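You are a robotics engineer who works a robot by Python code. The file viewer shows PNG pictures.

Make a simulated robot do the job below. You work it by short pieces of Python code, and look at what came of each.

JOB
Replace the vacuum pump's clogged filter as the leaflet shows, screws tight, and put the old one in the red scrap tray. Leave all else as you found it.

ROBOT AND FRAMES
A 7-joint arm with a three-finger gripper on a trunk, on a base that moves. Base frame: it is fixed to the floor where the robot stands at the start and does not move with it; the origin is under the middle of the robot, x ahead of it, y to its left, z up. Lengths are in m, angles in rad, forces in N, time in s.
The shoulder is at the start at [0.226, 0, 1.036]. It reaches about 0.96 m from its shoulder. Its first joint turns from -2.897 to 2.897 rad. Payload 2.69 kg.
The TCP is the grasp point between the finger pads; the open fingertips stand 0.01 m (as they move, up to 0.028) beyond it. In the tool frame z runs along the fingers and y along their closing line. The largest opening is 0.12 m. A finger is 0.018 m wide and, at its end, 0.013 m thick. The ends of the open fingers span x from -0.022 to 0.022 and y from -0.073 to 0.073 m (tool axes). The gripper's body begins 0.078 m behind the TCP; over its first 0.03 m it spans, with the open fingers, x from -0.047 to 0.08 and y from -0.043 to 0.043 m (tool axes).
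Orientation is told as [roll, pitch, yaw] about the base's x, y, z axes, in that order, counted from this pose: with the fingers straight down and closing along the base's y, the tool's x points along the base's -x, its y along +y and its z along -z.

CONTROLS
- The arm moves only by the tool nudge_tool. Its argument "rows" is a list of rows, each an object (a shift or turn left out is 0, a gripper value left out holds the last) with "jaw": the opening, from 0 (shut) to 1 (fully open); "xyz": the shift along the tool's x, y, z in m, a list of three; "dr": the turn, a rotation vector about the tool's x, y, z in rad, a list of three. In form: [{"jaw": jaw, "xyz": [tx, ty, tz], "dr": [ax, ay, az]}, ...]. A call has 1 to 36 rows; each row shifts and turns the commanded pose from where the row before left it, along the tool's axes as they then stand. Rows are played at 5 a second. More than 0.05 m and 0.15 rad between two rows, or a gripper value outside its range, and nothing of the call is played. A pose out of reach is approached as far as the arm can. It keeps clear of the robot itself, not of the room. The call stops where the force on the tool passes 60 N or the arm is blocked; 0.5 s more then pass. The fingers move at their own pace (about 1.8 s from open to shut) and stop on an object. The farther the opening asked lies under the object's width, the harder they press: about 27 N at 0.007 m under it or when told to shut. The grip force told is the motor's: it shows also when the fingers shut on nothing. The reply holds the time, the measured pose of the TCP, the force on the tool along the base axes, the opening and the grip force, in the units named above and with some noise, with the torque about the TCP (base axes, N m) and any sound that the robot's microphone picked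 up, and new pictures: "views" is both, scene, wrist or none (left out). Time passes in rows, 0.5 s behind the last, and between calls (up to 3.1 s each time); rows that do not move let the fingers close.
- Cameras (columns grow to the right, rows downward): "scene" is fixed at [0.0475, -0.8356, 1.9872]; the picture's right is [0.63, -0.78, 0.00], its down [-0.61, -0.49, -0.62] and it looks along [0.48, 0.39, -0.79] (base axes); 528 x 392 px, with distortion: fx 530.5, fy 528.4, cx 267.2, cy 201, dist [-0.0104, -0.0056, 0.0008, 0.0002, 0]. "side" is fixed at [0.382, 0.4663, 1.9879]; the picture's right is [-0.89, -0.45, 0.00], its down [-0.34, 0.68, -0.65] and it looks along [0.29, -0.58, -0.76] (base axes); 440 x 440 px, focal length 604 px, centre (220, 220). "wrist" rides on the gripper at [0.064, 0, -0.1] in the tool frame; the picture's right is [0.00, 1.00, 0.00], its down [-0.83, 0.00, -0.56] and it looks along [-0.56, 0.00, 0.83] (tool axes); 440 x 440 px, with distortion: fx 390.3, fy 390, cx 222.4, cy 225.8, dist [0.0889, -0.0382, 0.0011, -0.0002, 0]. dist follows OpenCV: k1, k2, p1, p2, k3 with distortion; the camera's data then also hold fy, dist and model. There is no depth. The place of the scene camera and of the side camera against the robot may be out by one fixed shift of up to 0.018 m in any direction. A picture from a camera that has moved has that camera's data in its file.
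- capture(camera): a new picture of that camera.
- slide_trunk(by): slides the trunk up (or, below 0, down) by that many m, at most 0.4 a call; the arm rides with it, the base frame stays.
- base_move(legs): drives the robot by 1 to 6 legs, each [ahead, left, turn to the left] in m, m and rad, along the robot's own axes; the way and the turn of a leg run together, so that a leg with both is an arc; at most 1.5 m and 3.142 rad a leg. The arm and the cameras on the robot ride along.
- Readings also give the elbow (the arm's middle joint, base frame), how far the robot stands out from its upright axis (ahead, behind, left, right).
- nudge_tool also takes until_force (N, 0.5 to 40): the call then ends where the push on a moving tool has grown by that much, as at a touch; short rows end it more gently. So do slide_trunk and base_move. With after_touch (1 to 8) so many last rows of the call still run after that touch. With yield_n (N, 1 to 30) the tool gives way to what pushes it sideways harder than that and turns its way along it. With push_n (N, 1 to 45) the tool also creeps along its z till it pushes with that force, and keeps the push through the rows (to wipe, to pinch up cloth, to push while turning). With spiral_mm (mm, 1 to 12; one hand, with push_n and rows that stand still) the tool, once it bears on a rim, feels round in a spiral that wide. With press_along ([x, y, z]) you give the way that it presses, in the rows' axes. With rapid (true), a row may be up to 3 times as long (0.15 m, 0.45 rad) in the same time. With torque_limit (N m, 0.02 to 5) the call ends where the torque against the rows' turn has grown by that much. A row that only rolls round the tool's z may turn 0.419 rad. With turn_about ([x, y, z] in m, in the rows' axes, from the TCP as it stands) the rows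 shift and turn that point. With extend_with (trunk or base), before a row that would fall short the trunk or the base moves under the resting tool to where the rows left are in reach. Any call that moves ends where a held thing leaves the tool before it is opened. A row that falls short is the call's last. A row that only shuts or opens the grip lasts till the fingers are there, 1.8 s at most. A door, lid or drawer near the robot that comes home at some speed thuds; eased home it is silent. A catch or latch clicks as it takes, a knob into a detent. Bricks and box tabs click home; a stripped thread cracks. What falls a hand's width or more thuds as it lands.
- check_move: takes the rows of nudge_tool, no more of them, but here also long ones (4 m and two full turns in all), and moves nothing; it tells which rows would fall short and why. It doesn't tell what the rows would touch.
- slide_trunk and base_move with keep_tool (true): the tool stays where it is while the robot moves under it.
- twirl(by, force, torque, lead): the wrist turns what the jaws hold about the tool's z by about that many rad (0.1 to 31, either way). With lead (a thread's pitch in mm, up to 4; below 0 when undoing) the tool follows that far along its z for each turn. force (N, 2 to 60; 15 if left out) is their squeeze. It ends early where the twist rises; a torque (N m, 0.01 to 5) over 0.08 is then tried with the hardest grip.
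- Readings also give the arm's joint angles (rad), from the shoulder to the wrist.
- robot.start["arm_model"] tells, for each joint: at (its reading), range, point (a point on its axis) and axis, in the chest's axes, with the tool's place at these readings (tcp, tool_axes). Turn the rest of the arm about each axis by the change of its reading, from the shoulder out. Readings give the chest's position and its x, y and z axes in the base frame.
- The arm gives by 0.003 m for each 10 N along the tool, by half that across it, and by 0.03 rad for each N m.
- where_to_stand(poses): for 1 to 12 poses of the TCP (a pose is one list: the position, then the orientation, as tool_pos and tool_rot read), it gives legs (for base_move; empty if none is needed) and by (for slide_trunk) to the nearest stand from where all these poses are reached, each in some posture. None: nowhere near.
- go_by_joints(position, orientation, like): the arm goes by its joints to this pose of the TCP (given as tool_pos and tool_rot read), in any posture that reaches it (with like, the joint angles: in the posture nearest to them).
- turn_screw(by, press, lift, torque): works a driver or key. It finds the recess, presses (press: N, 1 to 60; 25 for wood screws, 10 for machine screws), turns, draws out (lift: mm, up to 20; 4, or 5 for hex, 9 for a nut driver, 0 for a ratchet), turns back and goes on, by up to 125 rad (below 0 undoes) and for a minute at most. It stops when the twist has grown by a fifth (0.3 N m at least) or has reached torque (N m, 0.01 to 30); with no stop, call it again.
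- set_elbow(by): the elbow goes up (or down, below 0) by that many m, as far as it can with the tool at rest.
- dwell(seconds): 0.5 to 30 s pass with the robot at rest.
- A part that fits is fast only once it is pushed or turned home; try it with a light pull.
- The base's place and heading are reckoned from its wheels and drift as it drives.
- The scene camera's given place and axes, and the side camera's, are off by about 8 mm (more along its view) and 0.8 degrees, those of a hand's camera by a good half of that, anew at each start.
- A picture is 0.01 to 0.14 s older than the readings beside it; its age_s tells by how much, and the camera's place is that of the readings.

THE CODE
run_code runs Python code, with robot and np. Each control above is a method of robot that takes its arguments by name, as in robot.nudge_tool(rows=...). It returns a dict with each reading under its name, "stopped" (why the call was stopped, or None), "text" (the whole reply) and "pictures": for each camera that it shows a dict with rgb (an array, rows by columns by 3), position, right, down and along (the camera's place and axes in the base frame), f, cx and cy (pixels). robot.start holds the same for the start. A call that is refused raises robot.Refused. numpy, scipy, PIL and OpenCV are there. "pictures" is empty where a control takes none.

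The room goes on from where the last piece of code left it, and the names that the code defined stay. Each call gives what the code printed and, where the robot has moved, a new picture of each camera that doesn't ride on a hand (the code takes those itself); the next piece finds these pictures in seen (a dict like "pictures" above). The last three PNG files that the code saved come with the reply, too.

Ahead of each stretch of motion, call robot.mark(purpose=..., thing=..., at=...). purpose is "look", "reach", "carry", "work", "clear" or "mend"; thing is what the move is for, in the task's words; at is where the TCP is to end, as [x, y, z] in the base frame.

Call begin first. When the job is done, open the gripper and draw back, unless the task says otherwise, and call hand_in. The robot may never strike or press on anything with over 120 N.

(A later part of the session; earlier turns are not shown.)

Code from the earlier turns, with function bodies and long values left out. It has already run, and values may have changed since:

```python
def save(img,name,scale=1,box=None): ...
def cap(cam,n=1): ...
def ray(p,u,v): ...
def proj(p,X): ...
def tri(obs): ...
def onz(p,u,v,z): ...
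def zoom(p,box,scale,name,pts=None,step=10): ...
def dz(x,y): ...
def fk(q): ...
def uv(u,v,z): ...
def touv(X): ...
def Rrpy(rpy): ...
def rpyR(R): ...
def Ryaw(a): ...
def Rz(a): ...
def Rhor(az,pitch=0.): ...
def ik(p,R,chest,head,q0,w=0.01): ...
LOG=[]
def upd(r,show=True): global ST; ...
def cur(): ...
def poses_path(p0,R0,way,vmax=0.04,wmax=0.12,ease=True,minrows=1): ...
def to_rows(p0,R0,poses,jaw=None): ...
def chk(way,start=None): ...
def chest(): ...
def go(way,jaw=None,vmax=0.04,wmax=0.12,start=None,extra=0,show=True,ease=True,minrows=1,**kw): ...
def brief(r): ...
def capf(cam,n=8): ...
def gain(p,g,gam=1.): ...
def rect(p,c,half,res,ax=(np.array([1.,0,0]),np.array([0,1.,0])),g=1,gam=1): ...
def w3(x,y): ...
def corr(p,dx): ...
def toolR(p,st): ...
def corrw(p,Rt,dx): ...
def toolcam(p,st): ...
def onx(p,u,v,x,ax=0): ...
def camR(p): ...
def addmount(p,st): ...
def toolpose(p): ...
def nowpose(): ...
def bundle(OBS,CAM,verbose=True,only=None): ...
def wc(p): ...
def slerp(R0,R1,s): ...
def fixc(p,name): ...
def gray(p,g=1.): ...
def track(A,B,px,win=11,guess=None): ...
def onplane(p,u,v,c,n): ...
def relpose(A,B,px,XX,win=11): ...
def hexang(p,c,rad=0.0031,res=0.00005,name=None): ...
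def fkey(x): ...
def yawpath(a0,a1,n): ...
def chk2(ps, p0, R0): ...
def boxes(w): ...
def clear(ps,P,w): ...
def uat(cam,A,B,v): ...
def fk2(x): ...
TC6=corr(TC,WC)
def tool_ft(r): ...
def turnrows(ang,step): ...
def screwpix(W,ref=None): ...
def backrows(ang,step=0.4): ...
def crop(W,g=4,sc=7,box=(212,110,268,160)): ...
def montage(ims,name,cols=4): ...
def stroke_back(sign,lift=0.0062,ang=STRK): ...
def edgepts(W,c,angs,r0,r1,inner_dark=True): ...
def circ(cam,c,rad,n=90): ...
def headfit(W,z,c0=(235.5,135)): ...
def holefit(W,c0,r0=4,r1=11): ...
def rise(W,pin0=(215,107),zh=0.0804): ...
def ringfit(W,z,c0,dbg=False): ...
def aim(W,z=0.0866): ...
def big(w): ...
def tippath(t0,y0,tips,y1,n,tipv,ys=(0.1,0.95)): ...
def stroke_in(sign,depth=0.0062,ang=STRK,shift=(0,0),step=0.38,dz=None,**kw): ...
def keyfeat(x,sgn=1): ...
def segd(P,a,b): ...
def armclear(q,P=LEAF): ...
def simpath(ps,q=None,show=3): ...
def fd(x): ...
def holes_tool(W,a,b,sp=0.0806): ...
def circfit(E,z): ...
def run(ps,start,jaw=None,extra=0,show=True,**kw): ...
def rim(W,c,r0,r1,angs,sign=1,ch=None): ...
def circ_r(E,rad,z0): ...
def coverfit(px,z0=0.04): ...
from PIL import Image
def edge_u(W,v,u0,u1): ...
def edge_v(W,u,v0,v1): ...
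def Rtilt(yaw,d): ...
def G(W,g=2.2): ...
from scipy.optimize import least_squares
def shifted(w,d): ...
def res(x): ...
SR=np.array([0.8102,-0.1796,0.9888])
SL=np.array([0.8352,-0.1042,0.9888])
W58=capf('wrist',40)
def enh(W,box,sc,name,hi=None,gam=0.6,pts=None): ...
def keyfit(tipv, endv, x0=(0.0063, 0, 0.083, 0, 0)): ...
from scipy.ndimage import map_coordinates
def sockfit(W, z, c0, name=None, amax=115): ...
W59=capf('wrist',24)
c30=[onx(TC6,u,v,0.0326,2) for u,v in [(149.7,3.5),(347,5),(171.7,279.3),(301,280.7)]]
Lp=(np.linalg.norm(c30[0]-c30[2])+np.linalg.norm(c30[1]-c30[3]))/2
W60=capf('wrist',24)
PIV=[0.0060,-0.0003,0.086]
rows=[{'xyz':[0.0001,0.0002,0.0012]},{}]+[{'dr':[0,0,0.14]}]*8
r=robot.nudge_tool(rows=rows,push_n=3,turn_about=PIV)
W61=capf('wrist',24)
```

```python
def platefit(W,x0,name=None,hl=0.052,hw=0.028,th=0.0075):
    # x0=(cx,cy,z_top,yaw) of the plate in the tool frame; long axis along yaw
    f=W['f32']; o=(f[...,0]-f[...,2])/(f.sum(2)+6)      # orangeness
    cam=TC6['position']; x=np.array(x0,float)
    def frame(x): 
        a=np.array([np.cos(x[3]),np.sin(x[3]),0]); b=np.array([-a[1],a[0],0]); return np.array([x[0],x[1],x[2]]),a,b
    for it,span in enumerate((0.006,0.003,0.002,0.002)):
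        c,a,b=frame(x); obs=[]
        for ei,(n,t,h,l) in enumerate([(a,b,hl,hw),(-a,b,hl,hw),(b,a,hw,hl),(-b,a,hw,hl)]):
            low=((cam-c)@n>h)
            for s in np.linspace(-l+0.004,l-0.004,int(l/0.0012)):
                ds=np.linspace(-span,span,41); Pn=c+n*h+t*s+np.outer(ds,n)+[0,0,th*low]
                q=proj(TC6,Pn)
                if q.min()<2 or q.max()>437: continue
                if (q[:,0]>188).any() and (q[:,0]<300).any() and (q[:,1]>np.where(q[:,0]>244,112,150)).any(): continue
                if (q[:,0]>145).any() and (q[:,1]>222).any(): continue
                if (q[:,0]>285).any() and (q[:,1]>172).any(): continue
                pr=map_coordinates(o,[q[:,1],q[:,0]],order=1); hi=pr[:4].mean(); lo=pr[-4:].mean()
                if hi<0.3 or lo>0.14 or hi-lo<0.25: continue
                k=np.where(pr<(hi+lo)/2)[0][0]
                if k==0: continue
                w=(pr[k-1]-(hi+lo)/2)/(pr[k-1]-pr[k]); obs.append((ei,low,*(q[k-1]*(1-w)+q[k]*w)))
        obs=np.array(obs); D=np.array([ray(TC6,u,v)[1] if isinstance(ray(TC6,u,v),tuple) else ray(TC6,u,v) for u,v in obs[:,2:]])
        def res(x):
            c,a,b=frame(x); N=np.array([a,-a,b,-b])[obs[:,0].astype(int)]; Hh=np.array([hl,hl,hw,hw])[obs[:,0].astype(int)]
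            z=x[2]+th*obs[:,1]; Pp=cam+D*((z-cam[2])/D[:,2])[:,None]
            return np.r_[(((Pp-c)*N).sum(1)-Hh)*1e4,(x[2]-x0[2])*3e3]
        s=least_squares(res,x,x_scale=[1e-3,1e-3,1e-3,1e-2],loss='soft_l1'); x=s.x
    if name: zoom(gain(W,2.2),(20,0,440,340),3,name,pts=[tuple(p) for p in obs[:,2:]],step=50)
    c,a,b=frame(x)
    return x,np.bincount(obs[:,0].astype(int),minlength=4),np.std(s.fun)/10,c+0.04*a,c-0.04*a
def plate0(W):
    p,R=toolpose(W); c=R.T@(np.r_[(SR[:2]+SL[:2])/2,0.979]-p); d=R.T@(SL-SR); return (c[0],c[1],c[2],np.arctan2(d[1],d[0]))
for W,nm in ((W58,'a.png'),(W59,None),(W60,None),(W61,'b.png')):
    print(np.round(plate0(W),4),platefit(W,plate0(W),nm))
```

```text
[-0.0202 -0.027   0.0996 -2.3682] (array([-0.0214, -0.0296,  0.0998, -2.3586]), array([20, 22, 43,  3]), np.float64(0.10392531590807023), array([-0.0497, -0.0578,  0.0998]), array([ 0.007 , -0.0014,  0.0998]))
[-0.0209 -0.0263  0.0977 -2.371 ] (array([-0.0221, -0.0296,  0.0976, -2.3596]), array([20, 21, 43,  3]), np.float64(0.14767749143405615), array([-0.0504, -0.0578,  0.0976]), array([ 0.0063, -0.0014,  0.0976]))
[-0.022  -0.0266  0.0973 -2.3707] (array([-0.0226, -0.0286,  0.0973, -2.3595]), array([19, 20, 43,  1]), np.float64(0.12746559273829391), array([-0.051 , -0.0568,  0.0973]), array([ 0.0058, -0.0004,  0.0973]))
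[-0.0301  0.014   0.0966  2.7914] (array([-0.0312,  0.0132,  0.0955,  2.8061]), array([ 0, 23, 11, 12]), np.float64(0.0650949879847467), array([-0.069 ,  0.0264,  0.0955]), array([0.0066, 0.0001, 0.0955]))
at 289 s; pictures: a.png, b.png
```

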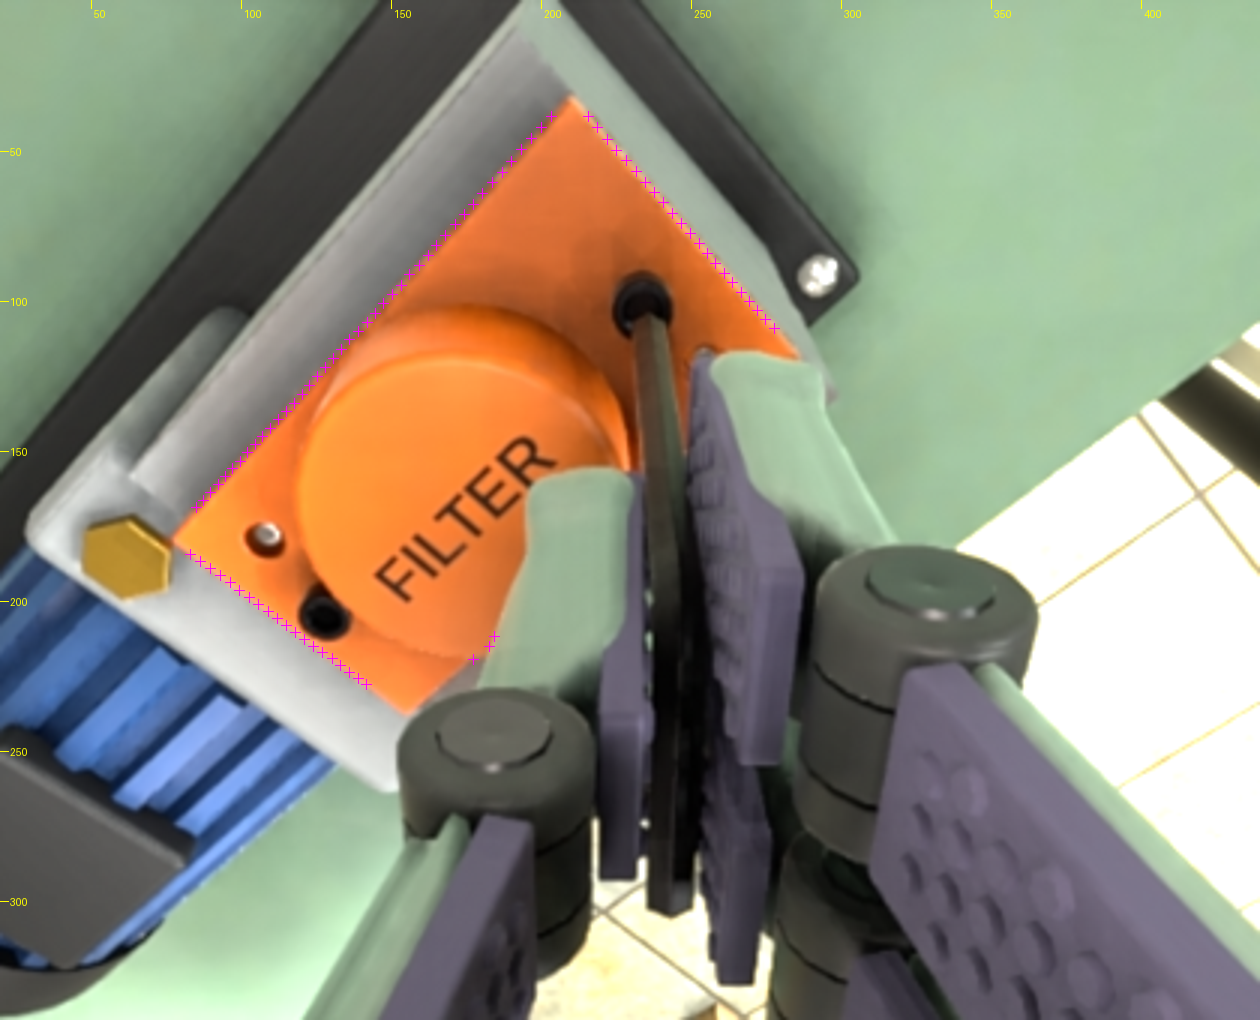

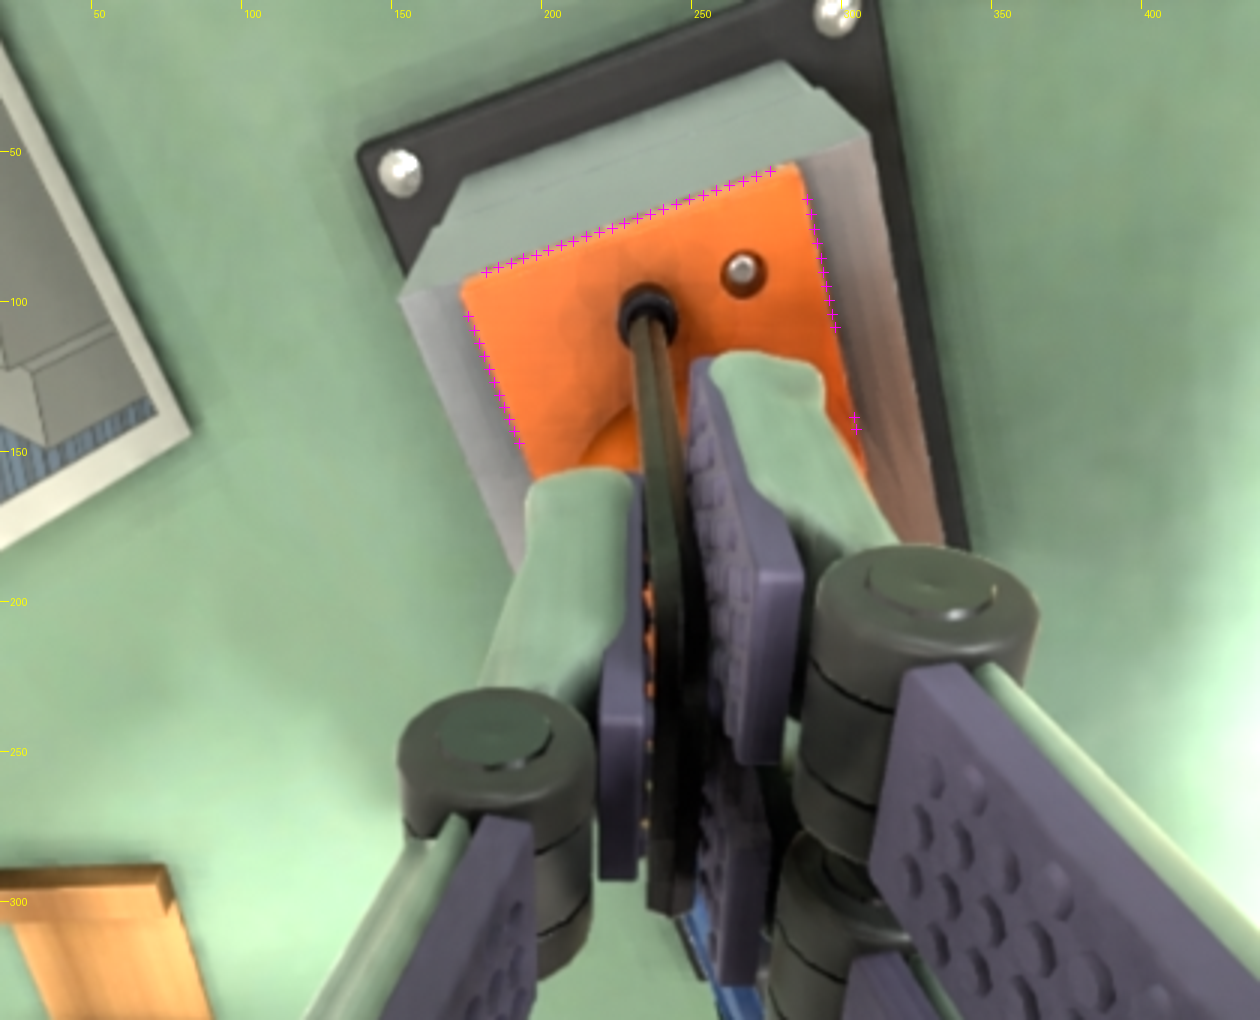

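```python
robot.mark(purpose='mend',thing='hex key on the right cover screw',at=[0.814,-0.1745,1.077])
r=robot.nudge_tool(rows=[{'xyz':[0,0,-0.0016]},{'xyz':[0.0008,0.0002,0]}],turn_about=PIV); upd(r,show=False); print(r['text'])
W62=capf('wrist',24)
enh(W62,(216,90,256,130),20,'a.png',hi=60,gam=0.8)
print(toolpose(W62)[0]); print(track(W61,W62,[(243,303),(238,150),(236,106),(236,99)]))
print(platefit(W62,plate0(W62)))
```

```text
clock: 289.6
tool_pos: [0.8144, -0.1739, 1.0764]
tool_rot: [0.001, 0.003, 0.903]
wrist_force: [0.2, -0.6, -0.1]
ft_torque: [0.0, -0.01, 0.02]
gripper_width: 0.0051
grasp_force: 25.1
joint angles: [-1.513, 1.82, 0.888, 2.105, -2.182, -1.983, -1.71]
elbow: [0.5724, 0.0387, 1.1485]
joints allow a turn about the tool's z of: [4.712, -0.524]
trunk travel left (down, up): [-0.616, -0.003]
robot x, y, heading: [0.2982, -0.3031, 0.002]
stands out: [0.567, 0.306, 0.414, 0.306]
chest position: [0.4263, -0.3027, 1.0385]
chest axes: [[1.0, 0.0026, 0.0001], [-0.0026, 1.0, 0.0001], [-0.0001, -0.0001, 1.0]]
[ 0.8149 -0.1735  1.0758]
[[243.0126 303.009    0.0027]
 [238.01   150.01     0.0195]
 [236.0359 105.8995   0.0119]
 [235.561   98.9129   0.0129]]
(array([-0.0311,  0.0131,  0.0954,  2.8041]), array([ 0, 23, 11, 12]), np.float64(0.07589463367985061), array([-0.0689,  0.0263,  0.0954]), array([ 0.0066, -0.0002,  0.0954]))
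at 290 s; pictures: scene, side, a.png
```

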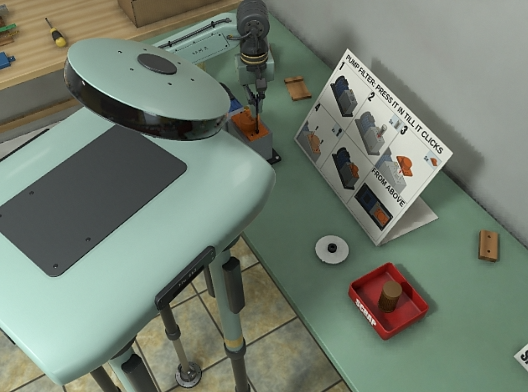

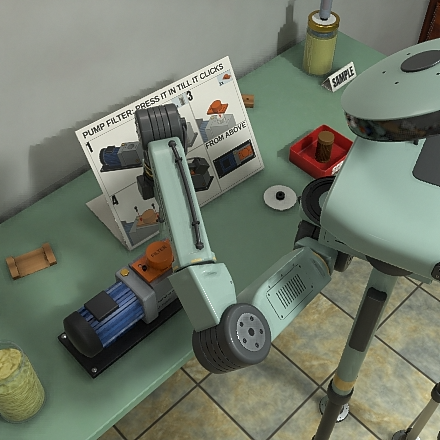

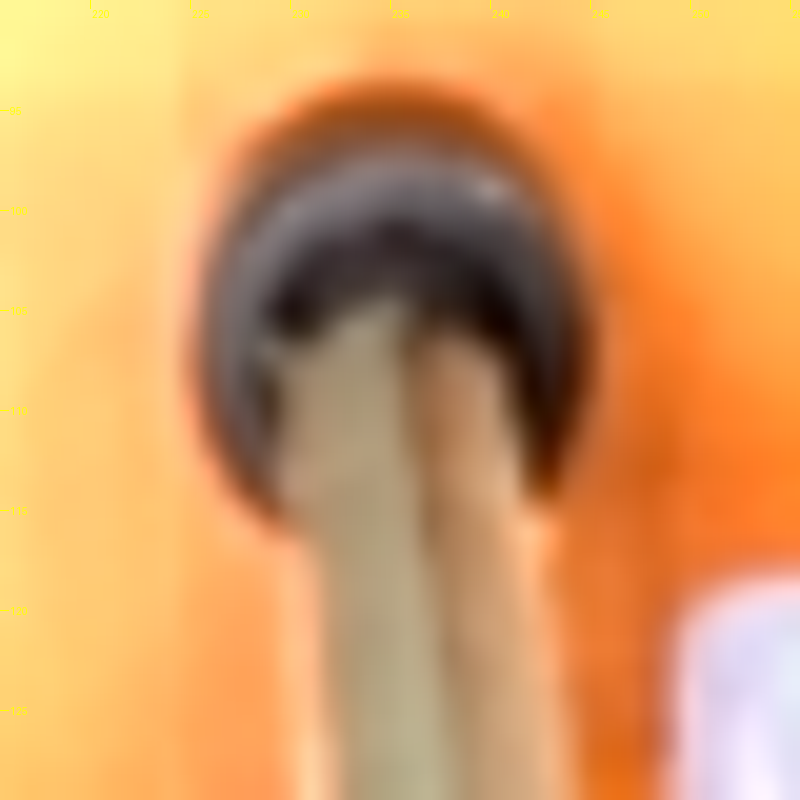

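```python
from PIL import ImageDraw
ims=[]
for k in range(8,27):
    W=globals().get('W%d'%k)
    if W is None: continue
    p,R=toolpose(W)
    if abs(p[2]-1.07)>0.012 or R[2,2]>-0.9: continue
    f=W.get('f32',W['rgb'].astype(float))[115:155,217:257]
    im=Image.fromarray((np.clip(f/60,0,1)**0.8*255).astype(np.uint8)).resize((400,400),Image.BICUBIC)
    ImageDraw.Draw(im).text((5,5),'W%d z%.4f y%.3f yaw%.2f'%(k,p[2],p[1],rpyR(R)[2]),fill=(0,0,255)); ims.append(np.array(im))
print(len(ims))
while len(ims)%4: ims.append(ims[-1]*0)
Image.fromarray(np.vstack([np.hstack(ims[i:i+4]) for i in range(0,len(ims),4)])).save('m.png')
```

```text
6
at 290 s; pictures: m.png
```

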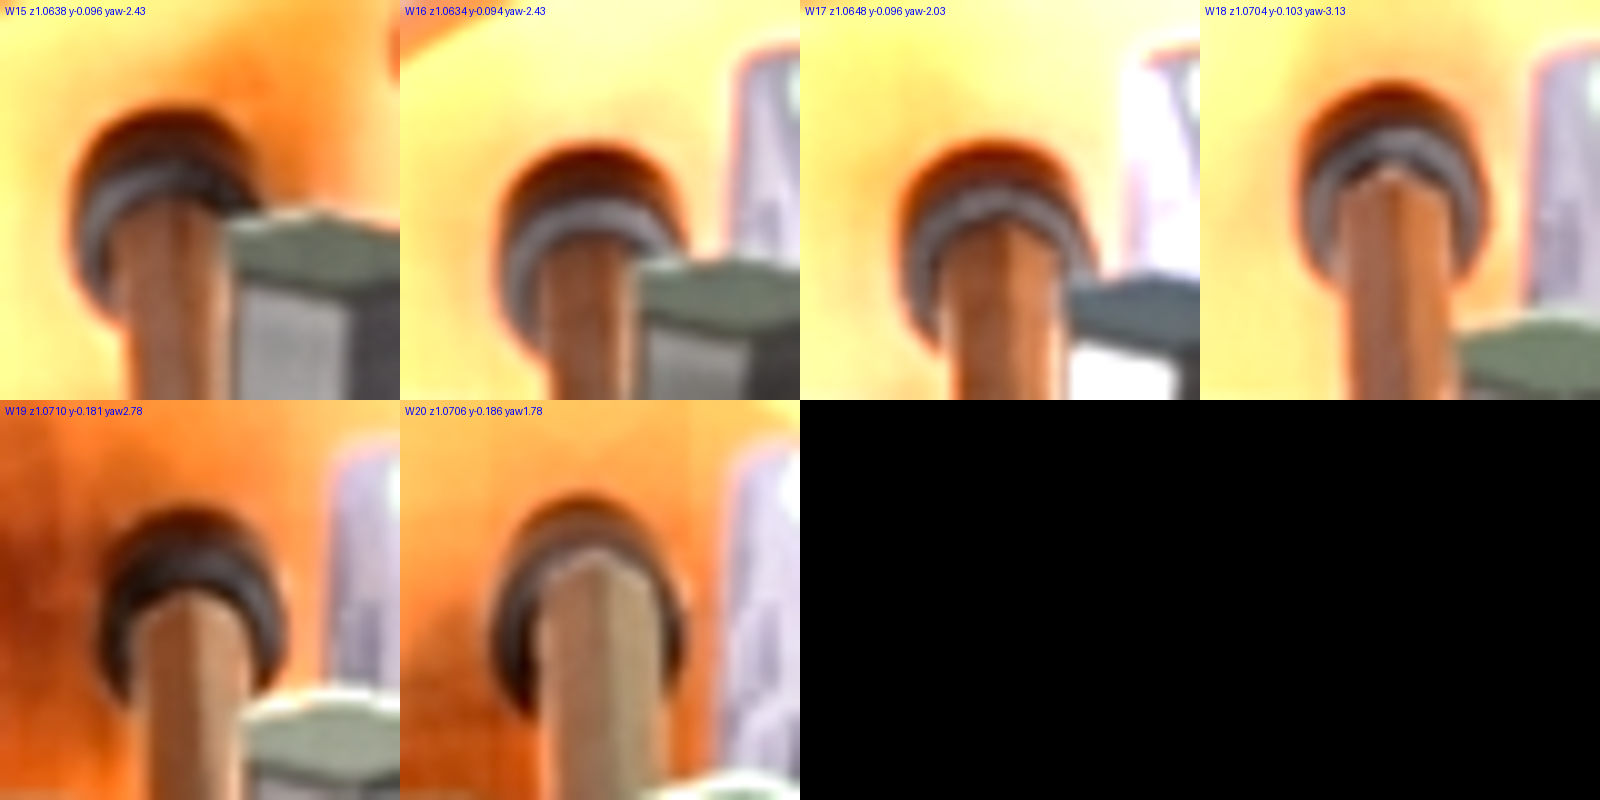

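```python
r=robot.nudge_tool(rows=[{'xyz':[0.0002,0,-0.0013]},{'xyz':[0.0007,0.0,0]}]); upd(r,show=False); print(r['text'])
W63=capf('wrist',24)
enh(W63,(216,90,256,130),20,'a.png',hi=60,gam=0.8)
print(toolpose(W63)[0]); print(track(W62,W63,[(243,303),(238,150),(236,106),(236,99)]))
print(platefit(W63,plate0(W63)))
```

```text
clock: 290.3
tool_pos: [0.8151, -0.1745, 1.0782]
tool_rot: [0.001, 0.003, 0.903]
wrist_force: [0.3, -0.1, -1.1]
ft_torque: [-0.02, 0.02, -0.02]
gripper_width: 0.0051
grasp_force: 26.1
joint angles: [-1.555, 1.873, 0.909, 2.103, -2.21, -1.932, -1.672]
elbow: [0.5561, 0.035, 1.1649]
joints allow a turn about the tool's z of: [4.712, -0.349]
trunk travel left (down, up): [-0.616, -0.003]
robot x, y, heading: [0.2983, -0.3031, 0.004]
stands out: [0.566, 0.306, 0.412, 0.306]
chest position: [0.4264, -0.3026, 1.0385]
chest axes: [[1.0, 0.0026, -0.0001], [-0.0026, 1.0, -0.0001], [0.0001, 0.0001, 1.0]]
[ 0.8141 -0.1735  1.0774]
[[242.9908 302.9966   0.0026]
 [238.0037 149.4262   0.03  ]
 [236.0364 106.3182   0.0477]
 [235.9704 100.1386   0.1585]]
(array([-0.0321,  0.0131,  0.0968,  2.8054]), array([ 0, 23, 11, 11]), np.float64(0.0781531477936279), array([-0.0699,  0.0263,  0.0968]), array([ 0.0057, -0.0001,  0.0968]))
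at 290 s; pictures: scene, side, a.png
```

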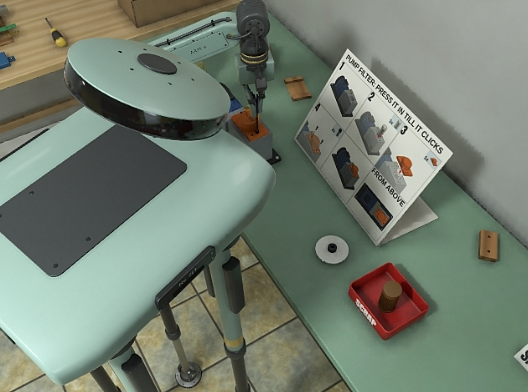

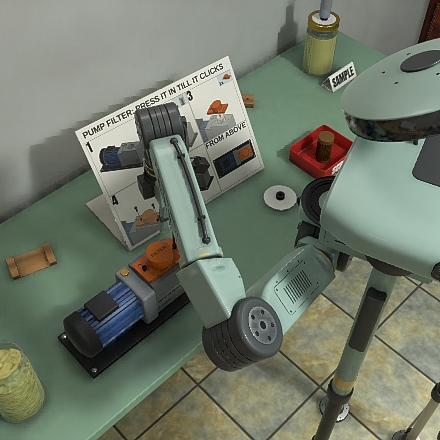

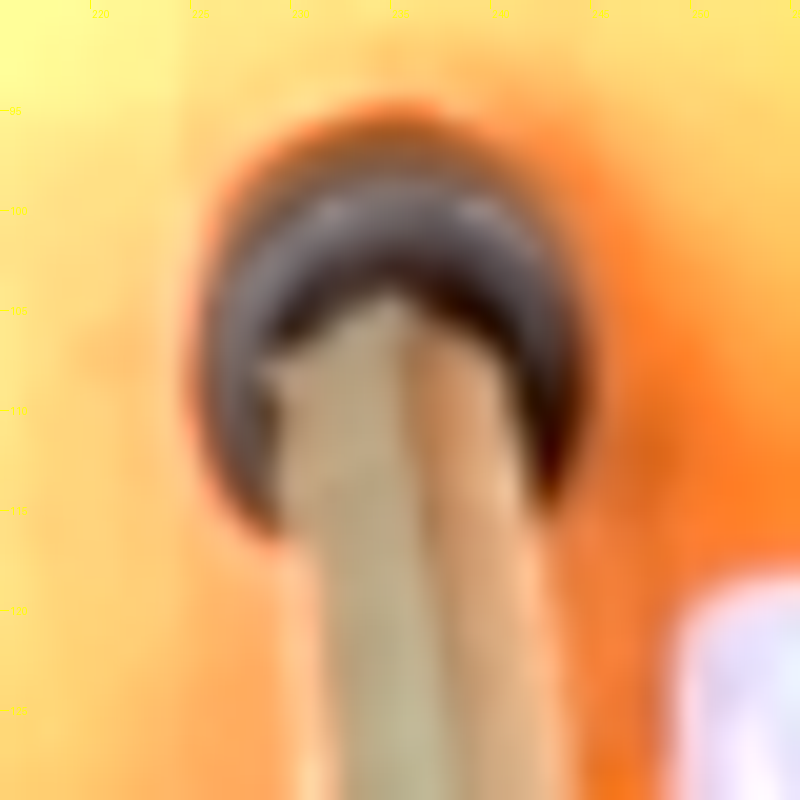

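```python
robot.mark(purpose='work',thing='right cover screw',at=[0.815,-0.18,1.072])
rows=[{'xyz':[0,0,0.001]},{}]+[{'dr':[0,0,0.14]}]*8
r=robot.nudge_tool(rows=rows,push_n=3,turn_about=PIV); upd(r,show=False); print(r['text'])
W64=capf('wrist',24)
enh(W64,(216,90,256,130),20,'a.png',hi=60,gam=0.8)
print(toolpose(W64)[0]); print(platefit(W64,plate0(W64)))
```

```text
clock: 292.9
tool_pos: [0.8161, -0.1814, 1.0738]
tool_rot: [0.0, 0.005, -0.217]
wrist_force: [-0.4, 0.7, -0.7]
ft_torque: [0.08, 0.06, -0.02]
gripper_width: 0.0051
grasp_force: 25.4
joint angles: [-1.452, 1.772, 0.866, 2.112, -2.162, -2.032, -0.658]
elbow: [0.5926, 0.0421, 1.1309]
joints allow a turn about the tool's z of: [3.491, -0.698]
trunk travel left (down, up): [-0.616, -0.003]
robot x, y, heading: [0.2982, -0.3031, 0.002]
stands out: [0.569, 0.306, 0.412, 0.306]
chest position: [0.4263, -0.3026, 1.0385]
chest axes: [[1.0, 0.0026, 0.0], [-0.0026, 1.0, 0.0], [0.0, 0.0, 1.0]]
[ 0.8161 -0.1806  1.0735]
(array([0.0011, 0.0398, 0.0937, 1.6877]), array([16, 23,  0, 43]), np.float64(0.15062117647792767), array([-0.0036,  0.0795,  0.0937]), array([0.0057, 0.0001, 0.0937]))
at 293 s; pictures: scene, side, a.png
```

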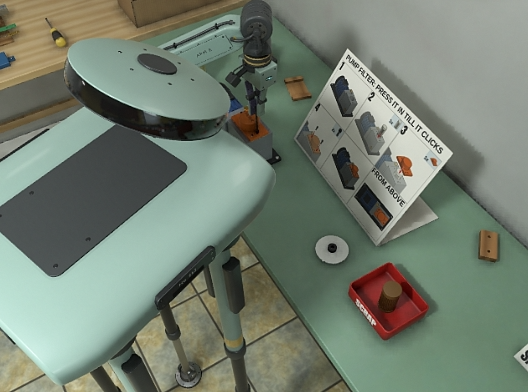

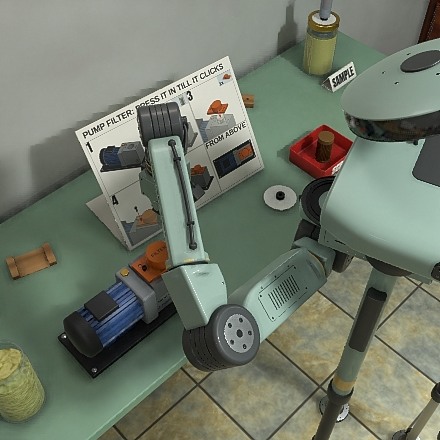

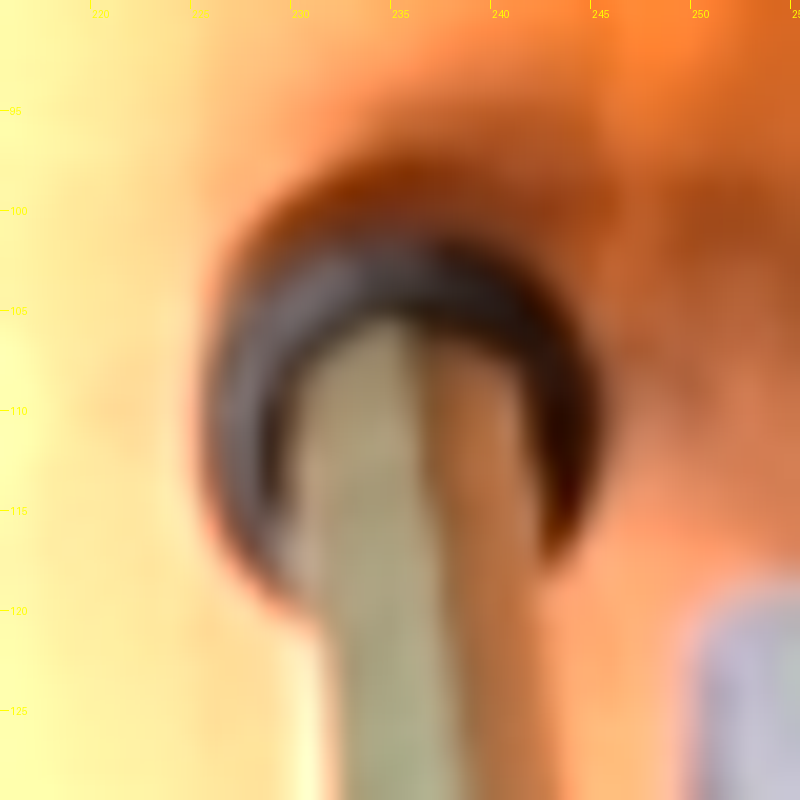

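```python
rows=[{'dr':[0,0,a]} for a in [0.2]+[0.33]*9+[0.16]]
r=robot.nudge_tool(rows=rows,push_n=3,turn_about=PIV); upd(r,show=False); print(r['text'])
W65=capf('wrist',24)
enh(W65,(216,90,256,130),20,'a.png',hi=60,gam=0.8)
print(toolpose(W65)[0]); print(platefit(W65,plate0(W65))); print(track(W63,W65,[(243,303),(238,150)]))
```

```text
clock: 295.5
tool_pos: [0.804, -0.178, 1.0724]
tool_rot: [-0.005, 0.001, 2.733]
wrist_force: [0.7, 2.0, 2.8]
ft_torque: [0.06, -0.06, 0.04]
gripper_width: 0.0051
grasp_force: 25.6
joint angles: [-1.487, 1.763, 0.846, 2.145, -2.176, -2.032, 2.677]
elbow: [0.5812, 0.045, 1.1309]
joints allow a turn about the tool's z of: [0.175, -0.698]
trunk travel left (down, up): [-0.616, -0.003]
robot x, y, heading: [0.2983, -0.3031, 0.004]
stands out: [0.589, 0.306, 0.416, 0.306]
chest position: [0.4263, -0.3025, 1.0386]
chest axes: [[1.0, 0.0026, 0.0001], [-0.0026, 1.0, -0.0001], [-0.0001, 0.0001, 1.0]]
[ 0.8039 -0.1768  1.0713]
(array([ 0.0031, -0.0404,  0.0915, -1.6482]), array([23, 13, 43,  9]), np.float64(0.1365116129888719), array([-0.    , -0.0803,  0.0915]), array([ 0.0062, -0.0005,  0.0915]))
[[240.7188 302.5536   0.3188]
 [237.2715 151.9445   0.2276]]
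at 295 s; pictures: scene, side, a.png
```

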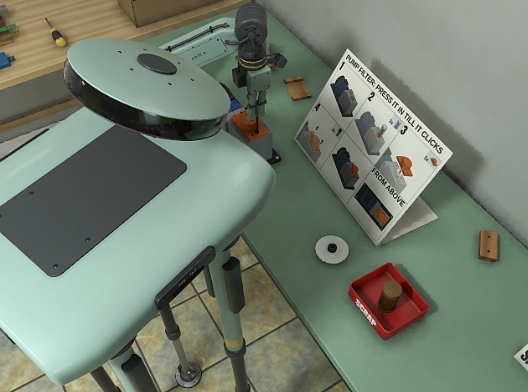

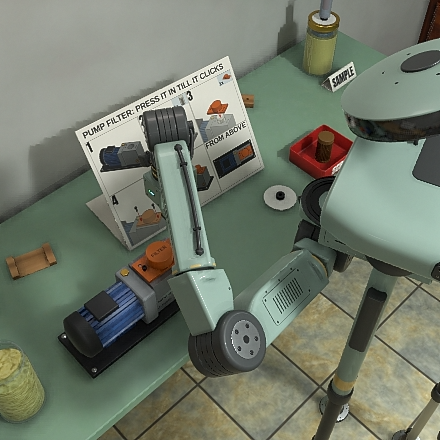

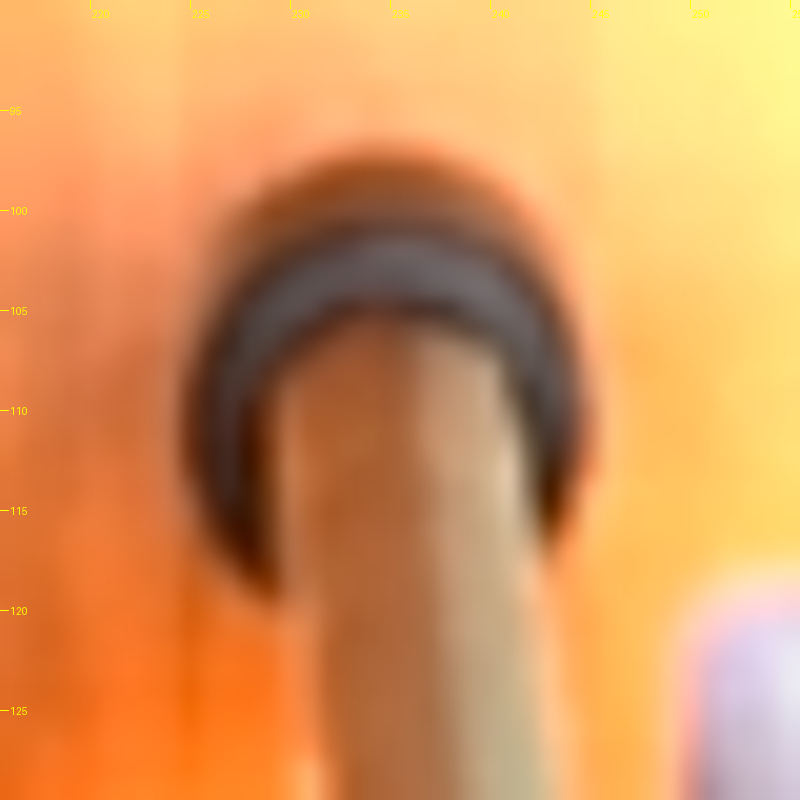

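```python
def back(lift=0.0075,ang=5.266):
    n=13; a=np.r_[0.22,[1]*12,0.45]; a=np.minimum(a,1); a=np.r_[0.16,[(ang-0.36)/12]*12,0.2]
    rows=[{'xyz':[0,0,-lift*0.5]},{'xyz':[0,0,-lift*0.5]},{}]+[{'dr':[0,0,-float(x)]} for x in a]
    r=robot.nudge_tool(rows=rows,turn_about=PIV); upd(r,show=False)
    print('back',r['clock'],r['tool_pos'],r['tool_rot'],r['wrist_force'],'q7',r['joint angles'][6],r['stopped'],[l for l in r['text'].split('\n') if 'sound' in l or 'hear' in l])
    return r
def look(name='a.png'):
    W=capf('wrist',24); pf=platefit(W,plate0(W)); h=pf[4] if np.hypot(*pf[4][:2])<np.hypot(*pf[3][:2]) else pf[3]
    p,R=toolpose(W)
    print('z',p[2].round(4),'hole',h.round(4),'n',pf[1],'end',track(W63,W,[(243,303)])[0].round(2))
    f=W['f32'][90:130,216:256]; g=W63['f32'][90:130,216:256]
    enh(W,(216,90,256,130),20,name,hi=60,gam=0.8)
    return W,h
r=back()
W66,h=look()
```

```text
Traceback (most recent call last):
  File "code127", line 14, in <module>
    r=back()
  File "code127", line 4, in back
    r=robot.nudge_tool(rows=rows,turn_about=PIV); upd(r,show=False)
Refused: row 5 steps farther than a row can; nothing moved
at 295 s; pictures: scene, side
```

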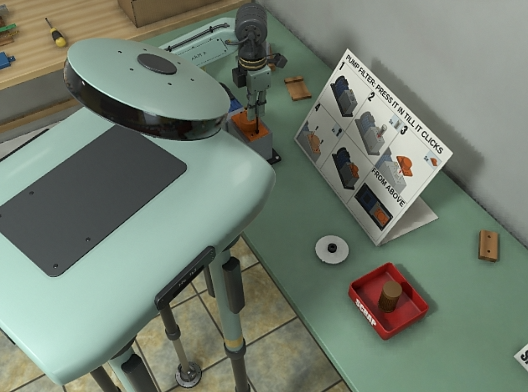

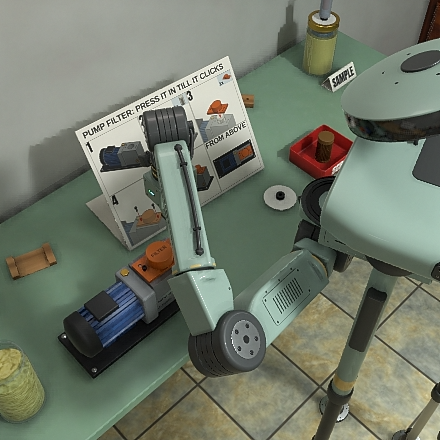

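```python
def back(lift=0.0075,ang=5.266):
    a=np.r_[0.16,[(ang-0.36)/13]*13,0.2]
    rows=[{'xyz':[0,0,-lift*0.5]},{'xyz':[0,0,-lift*0.5]},{}]+[{'dr':[0,0,-float(x)]} for x in a]
    r=robot.nudge_tool(rows=rows,turn_about=PIV); upd(r,show=False)
    print('back',r['clock'],r['tool_pos'],r['tool_rot'],r['wrist_force'],'q7',r['joint angles'][6],r['stopped'],[l for l in r['text'].split('\n') if 'sound' in l or 'hear' in l])
    return r
r=back()
W66,h=look()
```

```text
Traceback (most recent call last):
  File "code128", line 7, in <module>
    r=back()
  File "code128", line 4, in back
    r=robot.nudge_tool(rows=rows,turn_about=PIV); upd(r,show=False)
Refused: row 5 steps farther than a row can; nothing moved
at 295 s; pictures: scene, side
```

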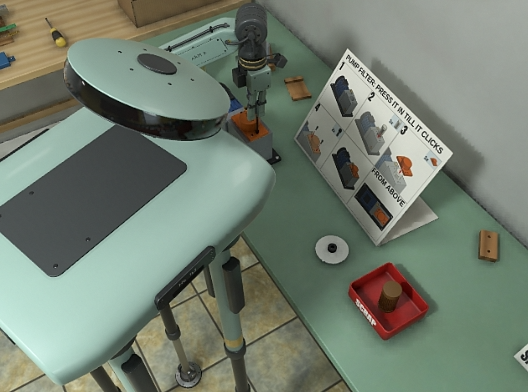

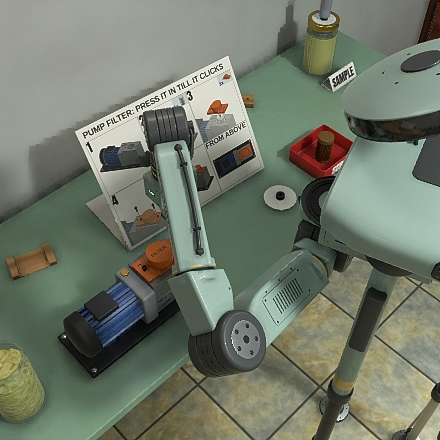

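```python
print(backrows(5.236)); print(turnrows(5.236,0.38)); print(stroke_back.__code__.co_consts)
```

```text
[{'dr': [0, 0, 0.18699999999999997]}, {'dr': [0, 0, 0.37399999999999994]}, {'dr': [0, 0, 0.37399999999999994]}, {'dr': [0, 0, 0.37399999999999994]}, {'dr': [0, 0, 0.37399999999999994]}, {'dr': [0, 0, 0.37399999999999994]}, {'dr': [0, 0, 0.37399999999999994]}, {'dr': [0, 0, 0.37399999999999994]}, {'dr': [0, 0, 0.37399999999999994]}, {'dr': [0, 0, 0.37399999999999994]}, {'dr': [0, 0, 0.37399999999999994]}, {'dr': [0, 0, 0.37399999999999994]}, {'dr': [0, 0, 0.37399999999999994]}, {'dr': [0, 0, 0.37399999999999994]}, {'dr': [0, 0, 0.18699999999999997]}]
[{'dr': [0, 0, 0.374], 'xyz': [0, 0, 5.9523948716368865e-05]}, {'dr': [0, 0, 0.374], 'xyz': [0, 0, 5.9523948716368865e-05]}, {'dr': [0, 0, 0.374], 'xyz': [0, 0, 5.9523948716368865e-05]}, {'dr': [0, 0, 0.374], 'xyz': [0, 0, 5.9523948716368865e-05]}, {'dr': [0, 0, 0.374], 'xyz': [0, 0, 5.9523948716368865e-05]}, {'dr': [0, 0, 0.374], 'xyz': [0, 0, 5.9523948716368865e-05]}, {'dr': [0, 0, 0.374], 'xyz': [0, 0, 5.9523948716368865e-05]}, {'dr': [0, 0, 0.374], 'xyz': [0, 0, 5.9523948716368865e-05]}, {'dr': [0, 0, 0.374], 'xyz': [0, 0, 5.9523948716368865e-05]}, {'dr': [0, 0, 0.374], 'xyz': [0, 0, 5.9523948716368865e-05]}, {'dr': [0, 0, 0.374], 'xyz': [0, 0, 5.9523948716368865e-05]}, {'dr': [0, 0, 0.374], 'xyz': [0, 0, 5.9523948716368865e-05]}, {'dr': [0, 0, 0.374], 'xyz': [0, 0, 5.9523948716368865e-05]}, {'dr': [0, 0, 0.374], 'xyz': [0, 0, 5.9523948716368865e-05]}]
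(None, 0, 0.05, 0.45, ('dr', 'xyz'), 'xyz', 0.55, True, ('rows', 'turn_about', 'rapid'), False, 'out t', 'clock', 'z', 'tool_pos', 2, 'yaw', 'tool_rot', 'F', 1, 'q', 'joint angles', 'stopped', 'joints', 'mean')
at 295 s; pictures: none, as the robot has not moved
```

```python
def spins(ang,first=0.16,last=0.16):
    mx=0.00197/np.hypot(PIV[0],PIV[1]); mx=min(mx,0.41)
    n=int(np.ceil((ang-first-last)/mx)); return np.r_[first,[(ang-first-last)/n]*n,last]
def back(lift=0.0075,ang=5.266):
    rows=[{'xyz':[0,0,-lift*0.5]},{'xyz':[0,0,-lift*0.5]}]+[{'dr':[0,0,-float(x)]} for x in spins(ang,first=0.06,last=0.29)]
    r=robot.nudge_tool(rows=rows,turn_about=PIV); upd(r,show=False)
    print('back',r['clock'],r['tool_pos'],r['tool_rot'],r['wrist_force'],'q7',r['joint angles'][6],r['stopped'],[l for l in r['text'].split('\n') if 'sound' in l or 'hear' in l])
    return r
r=back()
W66,h=look()
```

```text
back 299.8 [0.8097, -0.1739, 1.0795] [0.0, -0.001, 1.719] [0.0, 0.7, -0.1] q7 -2.429 None []
z 1.079 hole [ 0.0054 -0.0006  0.0998] n [ 6 23 41  0] end [240.55 302.63   0.24]
at 300 s; pictures: scene, side, a.png
```

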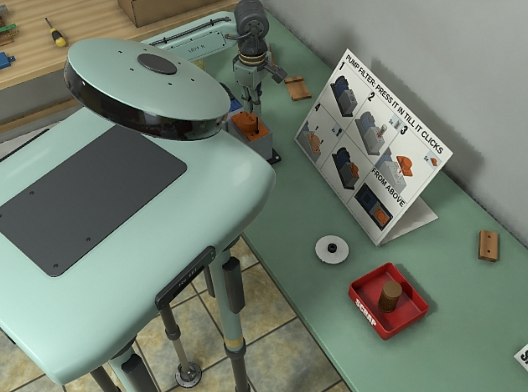

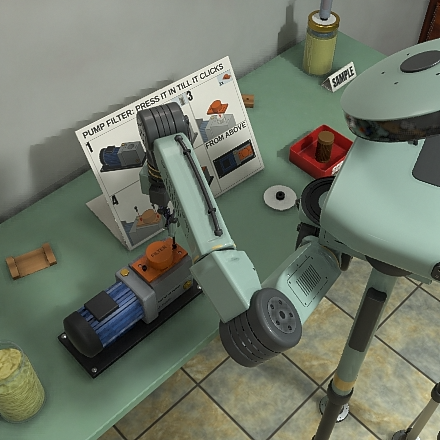

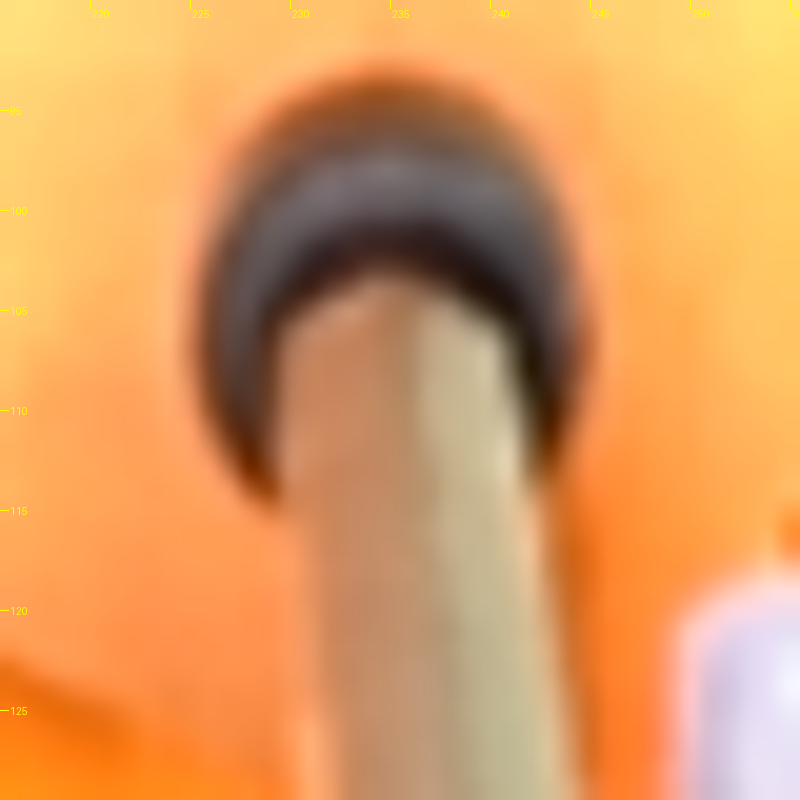

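```python
def fwd(shift=(0,0),ang=5.266,push=3,wait=3,**kw):
    rows=[{'xyz':[float(shift[0]),float(shift[1]),0]}]+[{}]*wait+[{'dr':[0,0,float(x)]} for x in spins(ang,first=0.1,last=0.2)]
    r=robot.nudge_tool(rows=rows,turn_about=PIV,push_n=push,**kw); upd(r,show=False)
    print('fwd',r['clock'],r['tool_pos'],r['tool_rot'],r['wrist_force'],'T',r['ft_torque'],'q7',r['joint angles'][6],r['stopped'],[l for l in r['text'].split('\n') if 'sound' in l or 'hear' in l])
    return r
PIV=[0.0061,-0.0004,0.086]
r=fwd((-0.0006,0))
W67,h=look()
```

```text
fwd 304.7 [0.8035, -0.1775, 1.0718] [0.005, 0.004, 2.734] [0.7, -1.0, 0.0] T [-0.07, -0.05, 0.0] q7 2.683 None []
z 1.0713 hole [ 0.0064 -0.0004  0.0901] n [23 13 43  9] end [241.18 302.95   0.27]
at 305 s; pictures: scene, side, a.png
```

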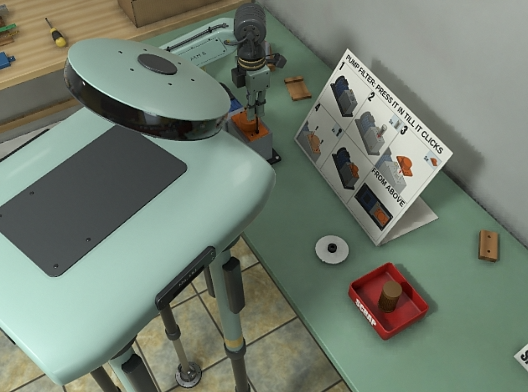

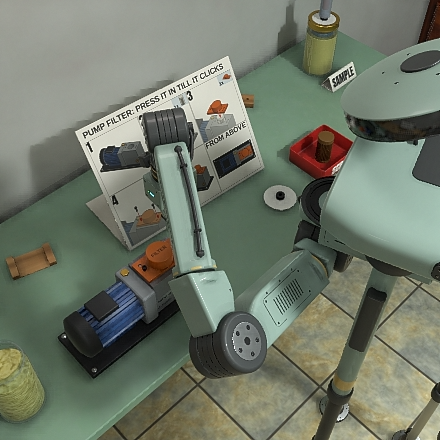

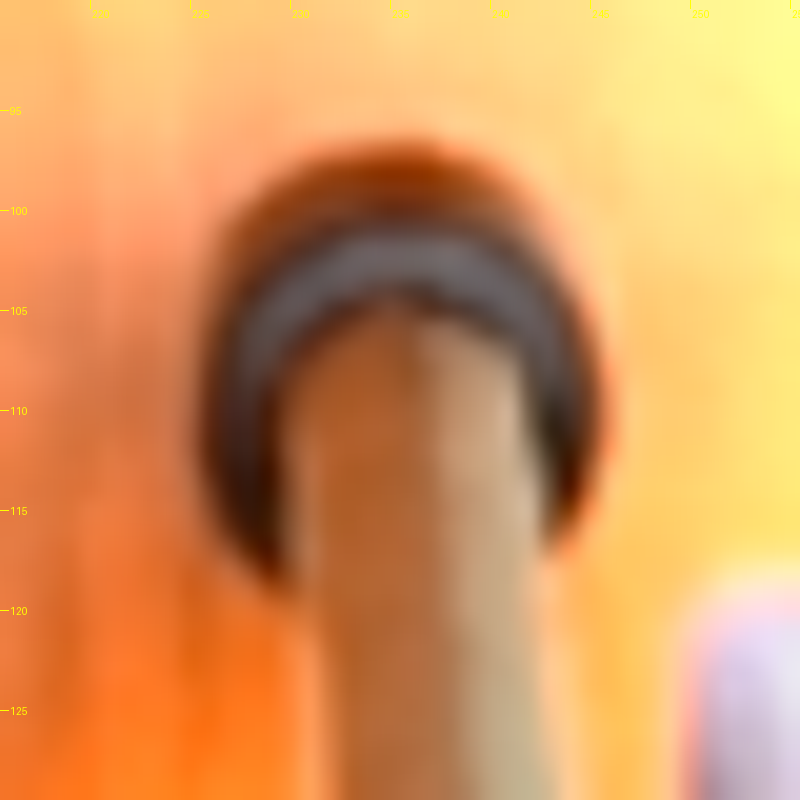

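```python
r=back(lift=0.007)
W68,h=look()
```

```text
back 309.8 [0.8098, -0.1733, 1.0784] [-0.001, -0.001, 1.717] [0.6, -0.3, -0.3] q7 -2.423 None []
z 1.0791 hole [ 0.0065 -0.0007  0.0992] n [ 7 23 40  0] end [240.44 302.59   0.23]
at 310 s; pictures: scene, side, a.png
```

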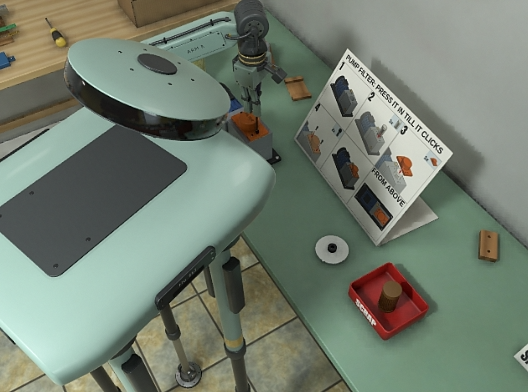

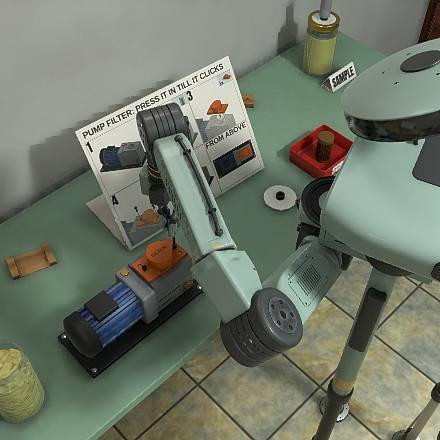

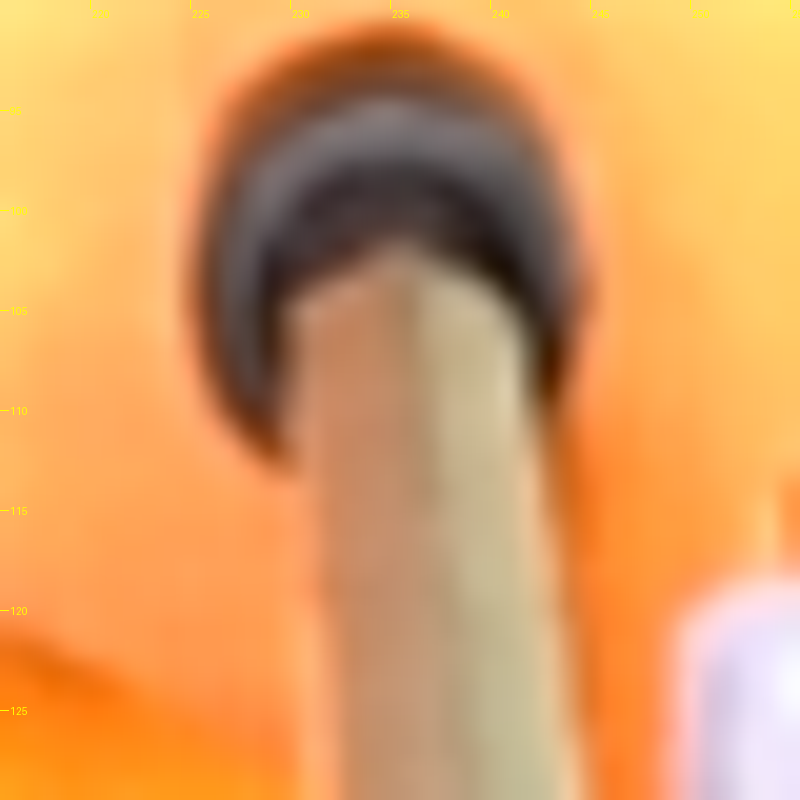

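```python
PIV=[0.0067,-0.0003,0.086]
r=fwd((0.0,-0.0002))
W69,h=look('b.png')
if r['tool_pos'][2]<1.0728 and r['stopped'] is None:
    r=back(lift=0.007); W70,h=look()
```

```text
fwd 314.9 [0.8047, -0.1758, 1.0718] [0.007, 0.0, 2.728] [-1.3, -0.5, 0.0] T [-0.06, 0.07, -0.03] q7 2.686 None []
z 1.0719 hole [ 0.0064 -0.0003  0.0904] n [23 13 43  9] end [240.35 302.47   0.33]
back 319.6 [0.8109, -0.1722, 1.0782] [0.006, 0.003, 1.718] [0.3, 0.3, -0.5] q7 -2.421 None []
z 1.0777 hole [0.0066 0.0002 0.0979] n [ 6 23 40  0] end [240.61 302.64   0.25]
at 320 s; pictures: scene, side, b.png, a.png
```

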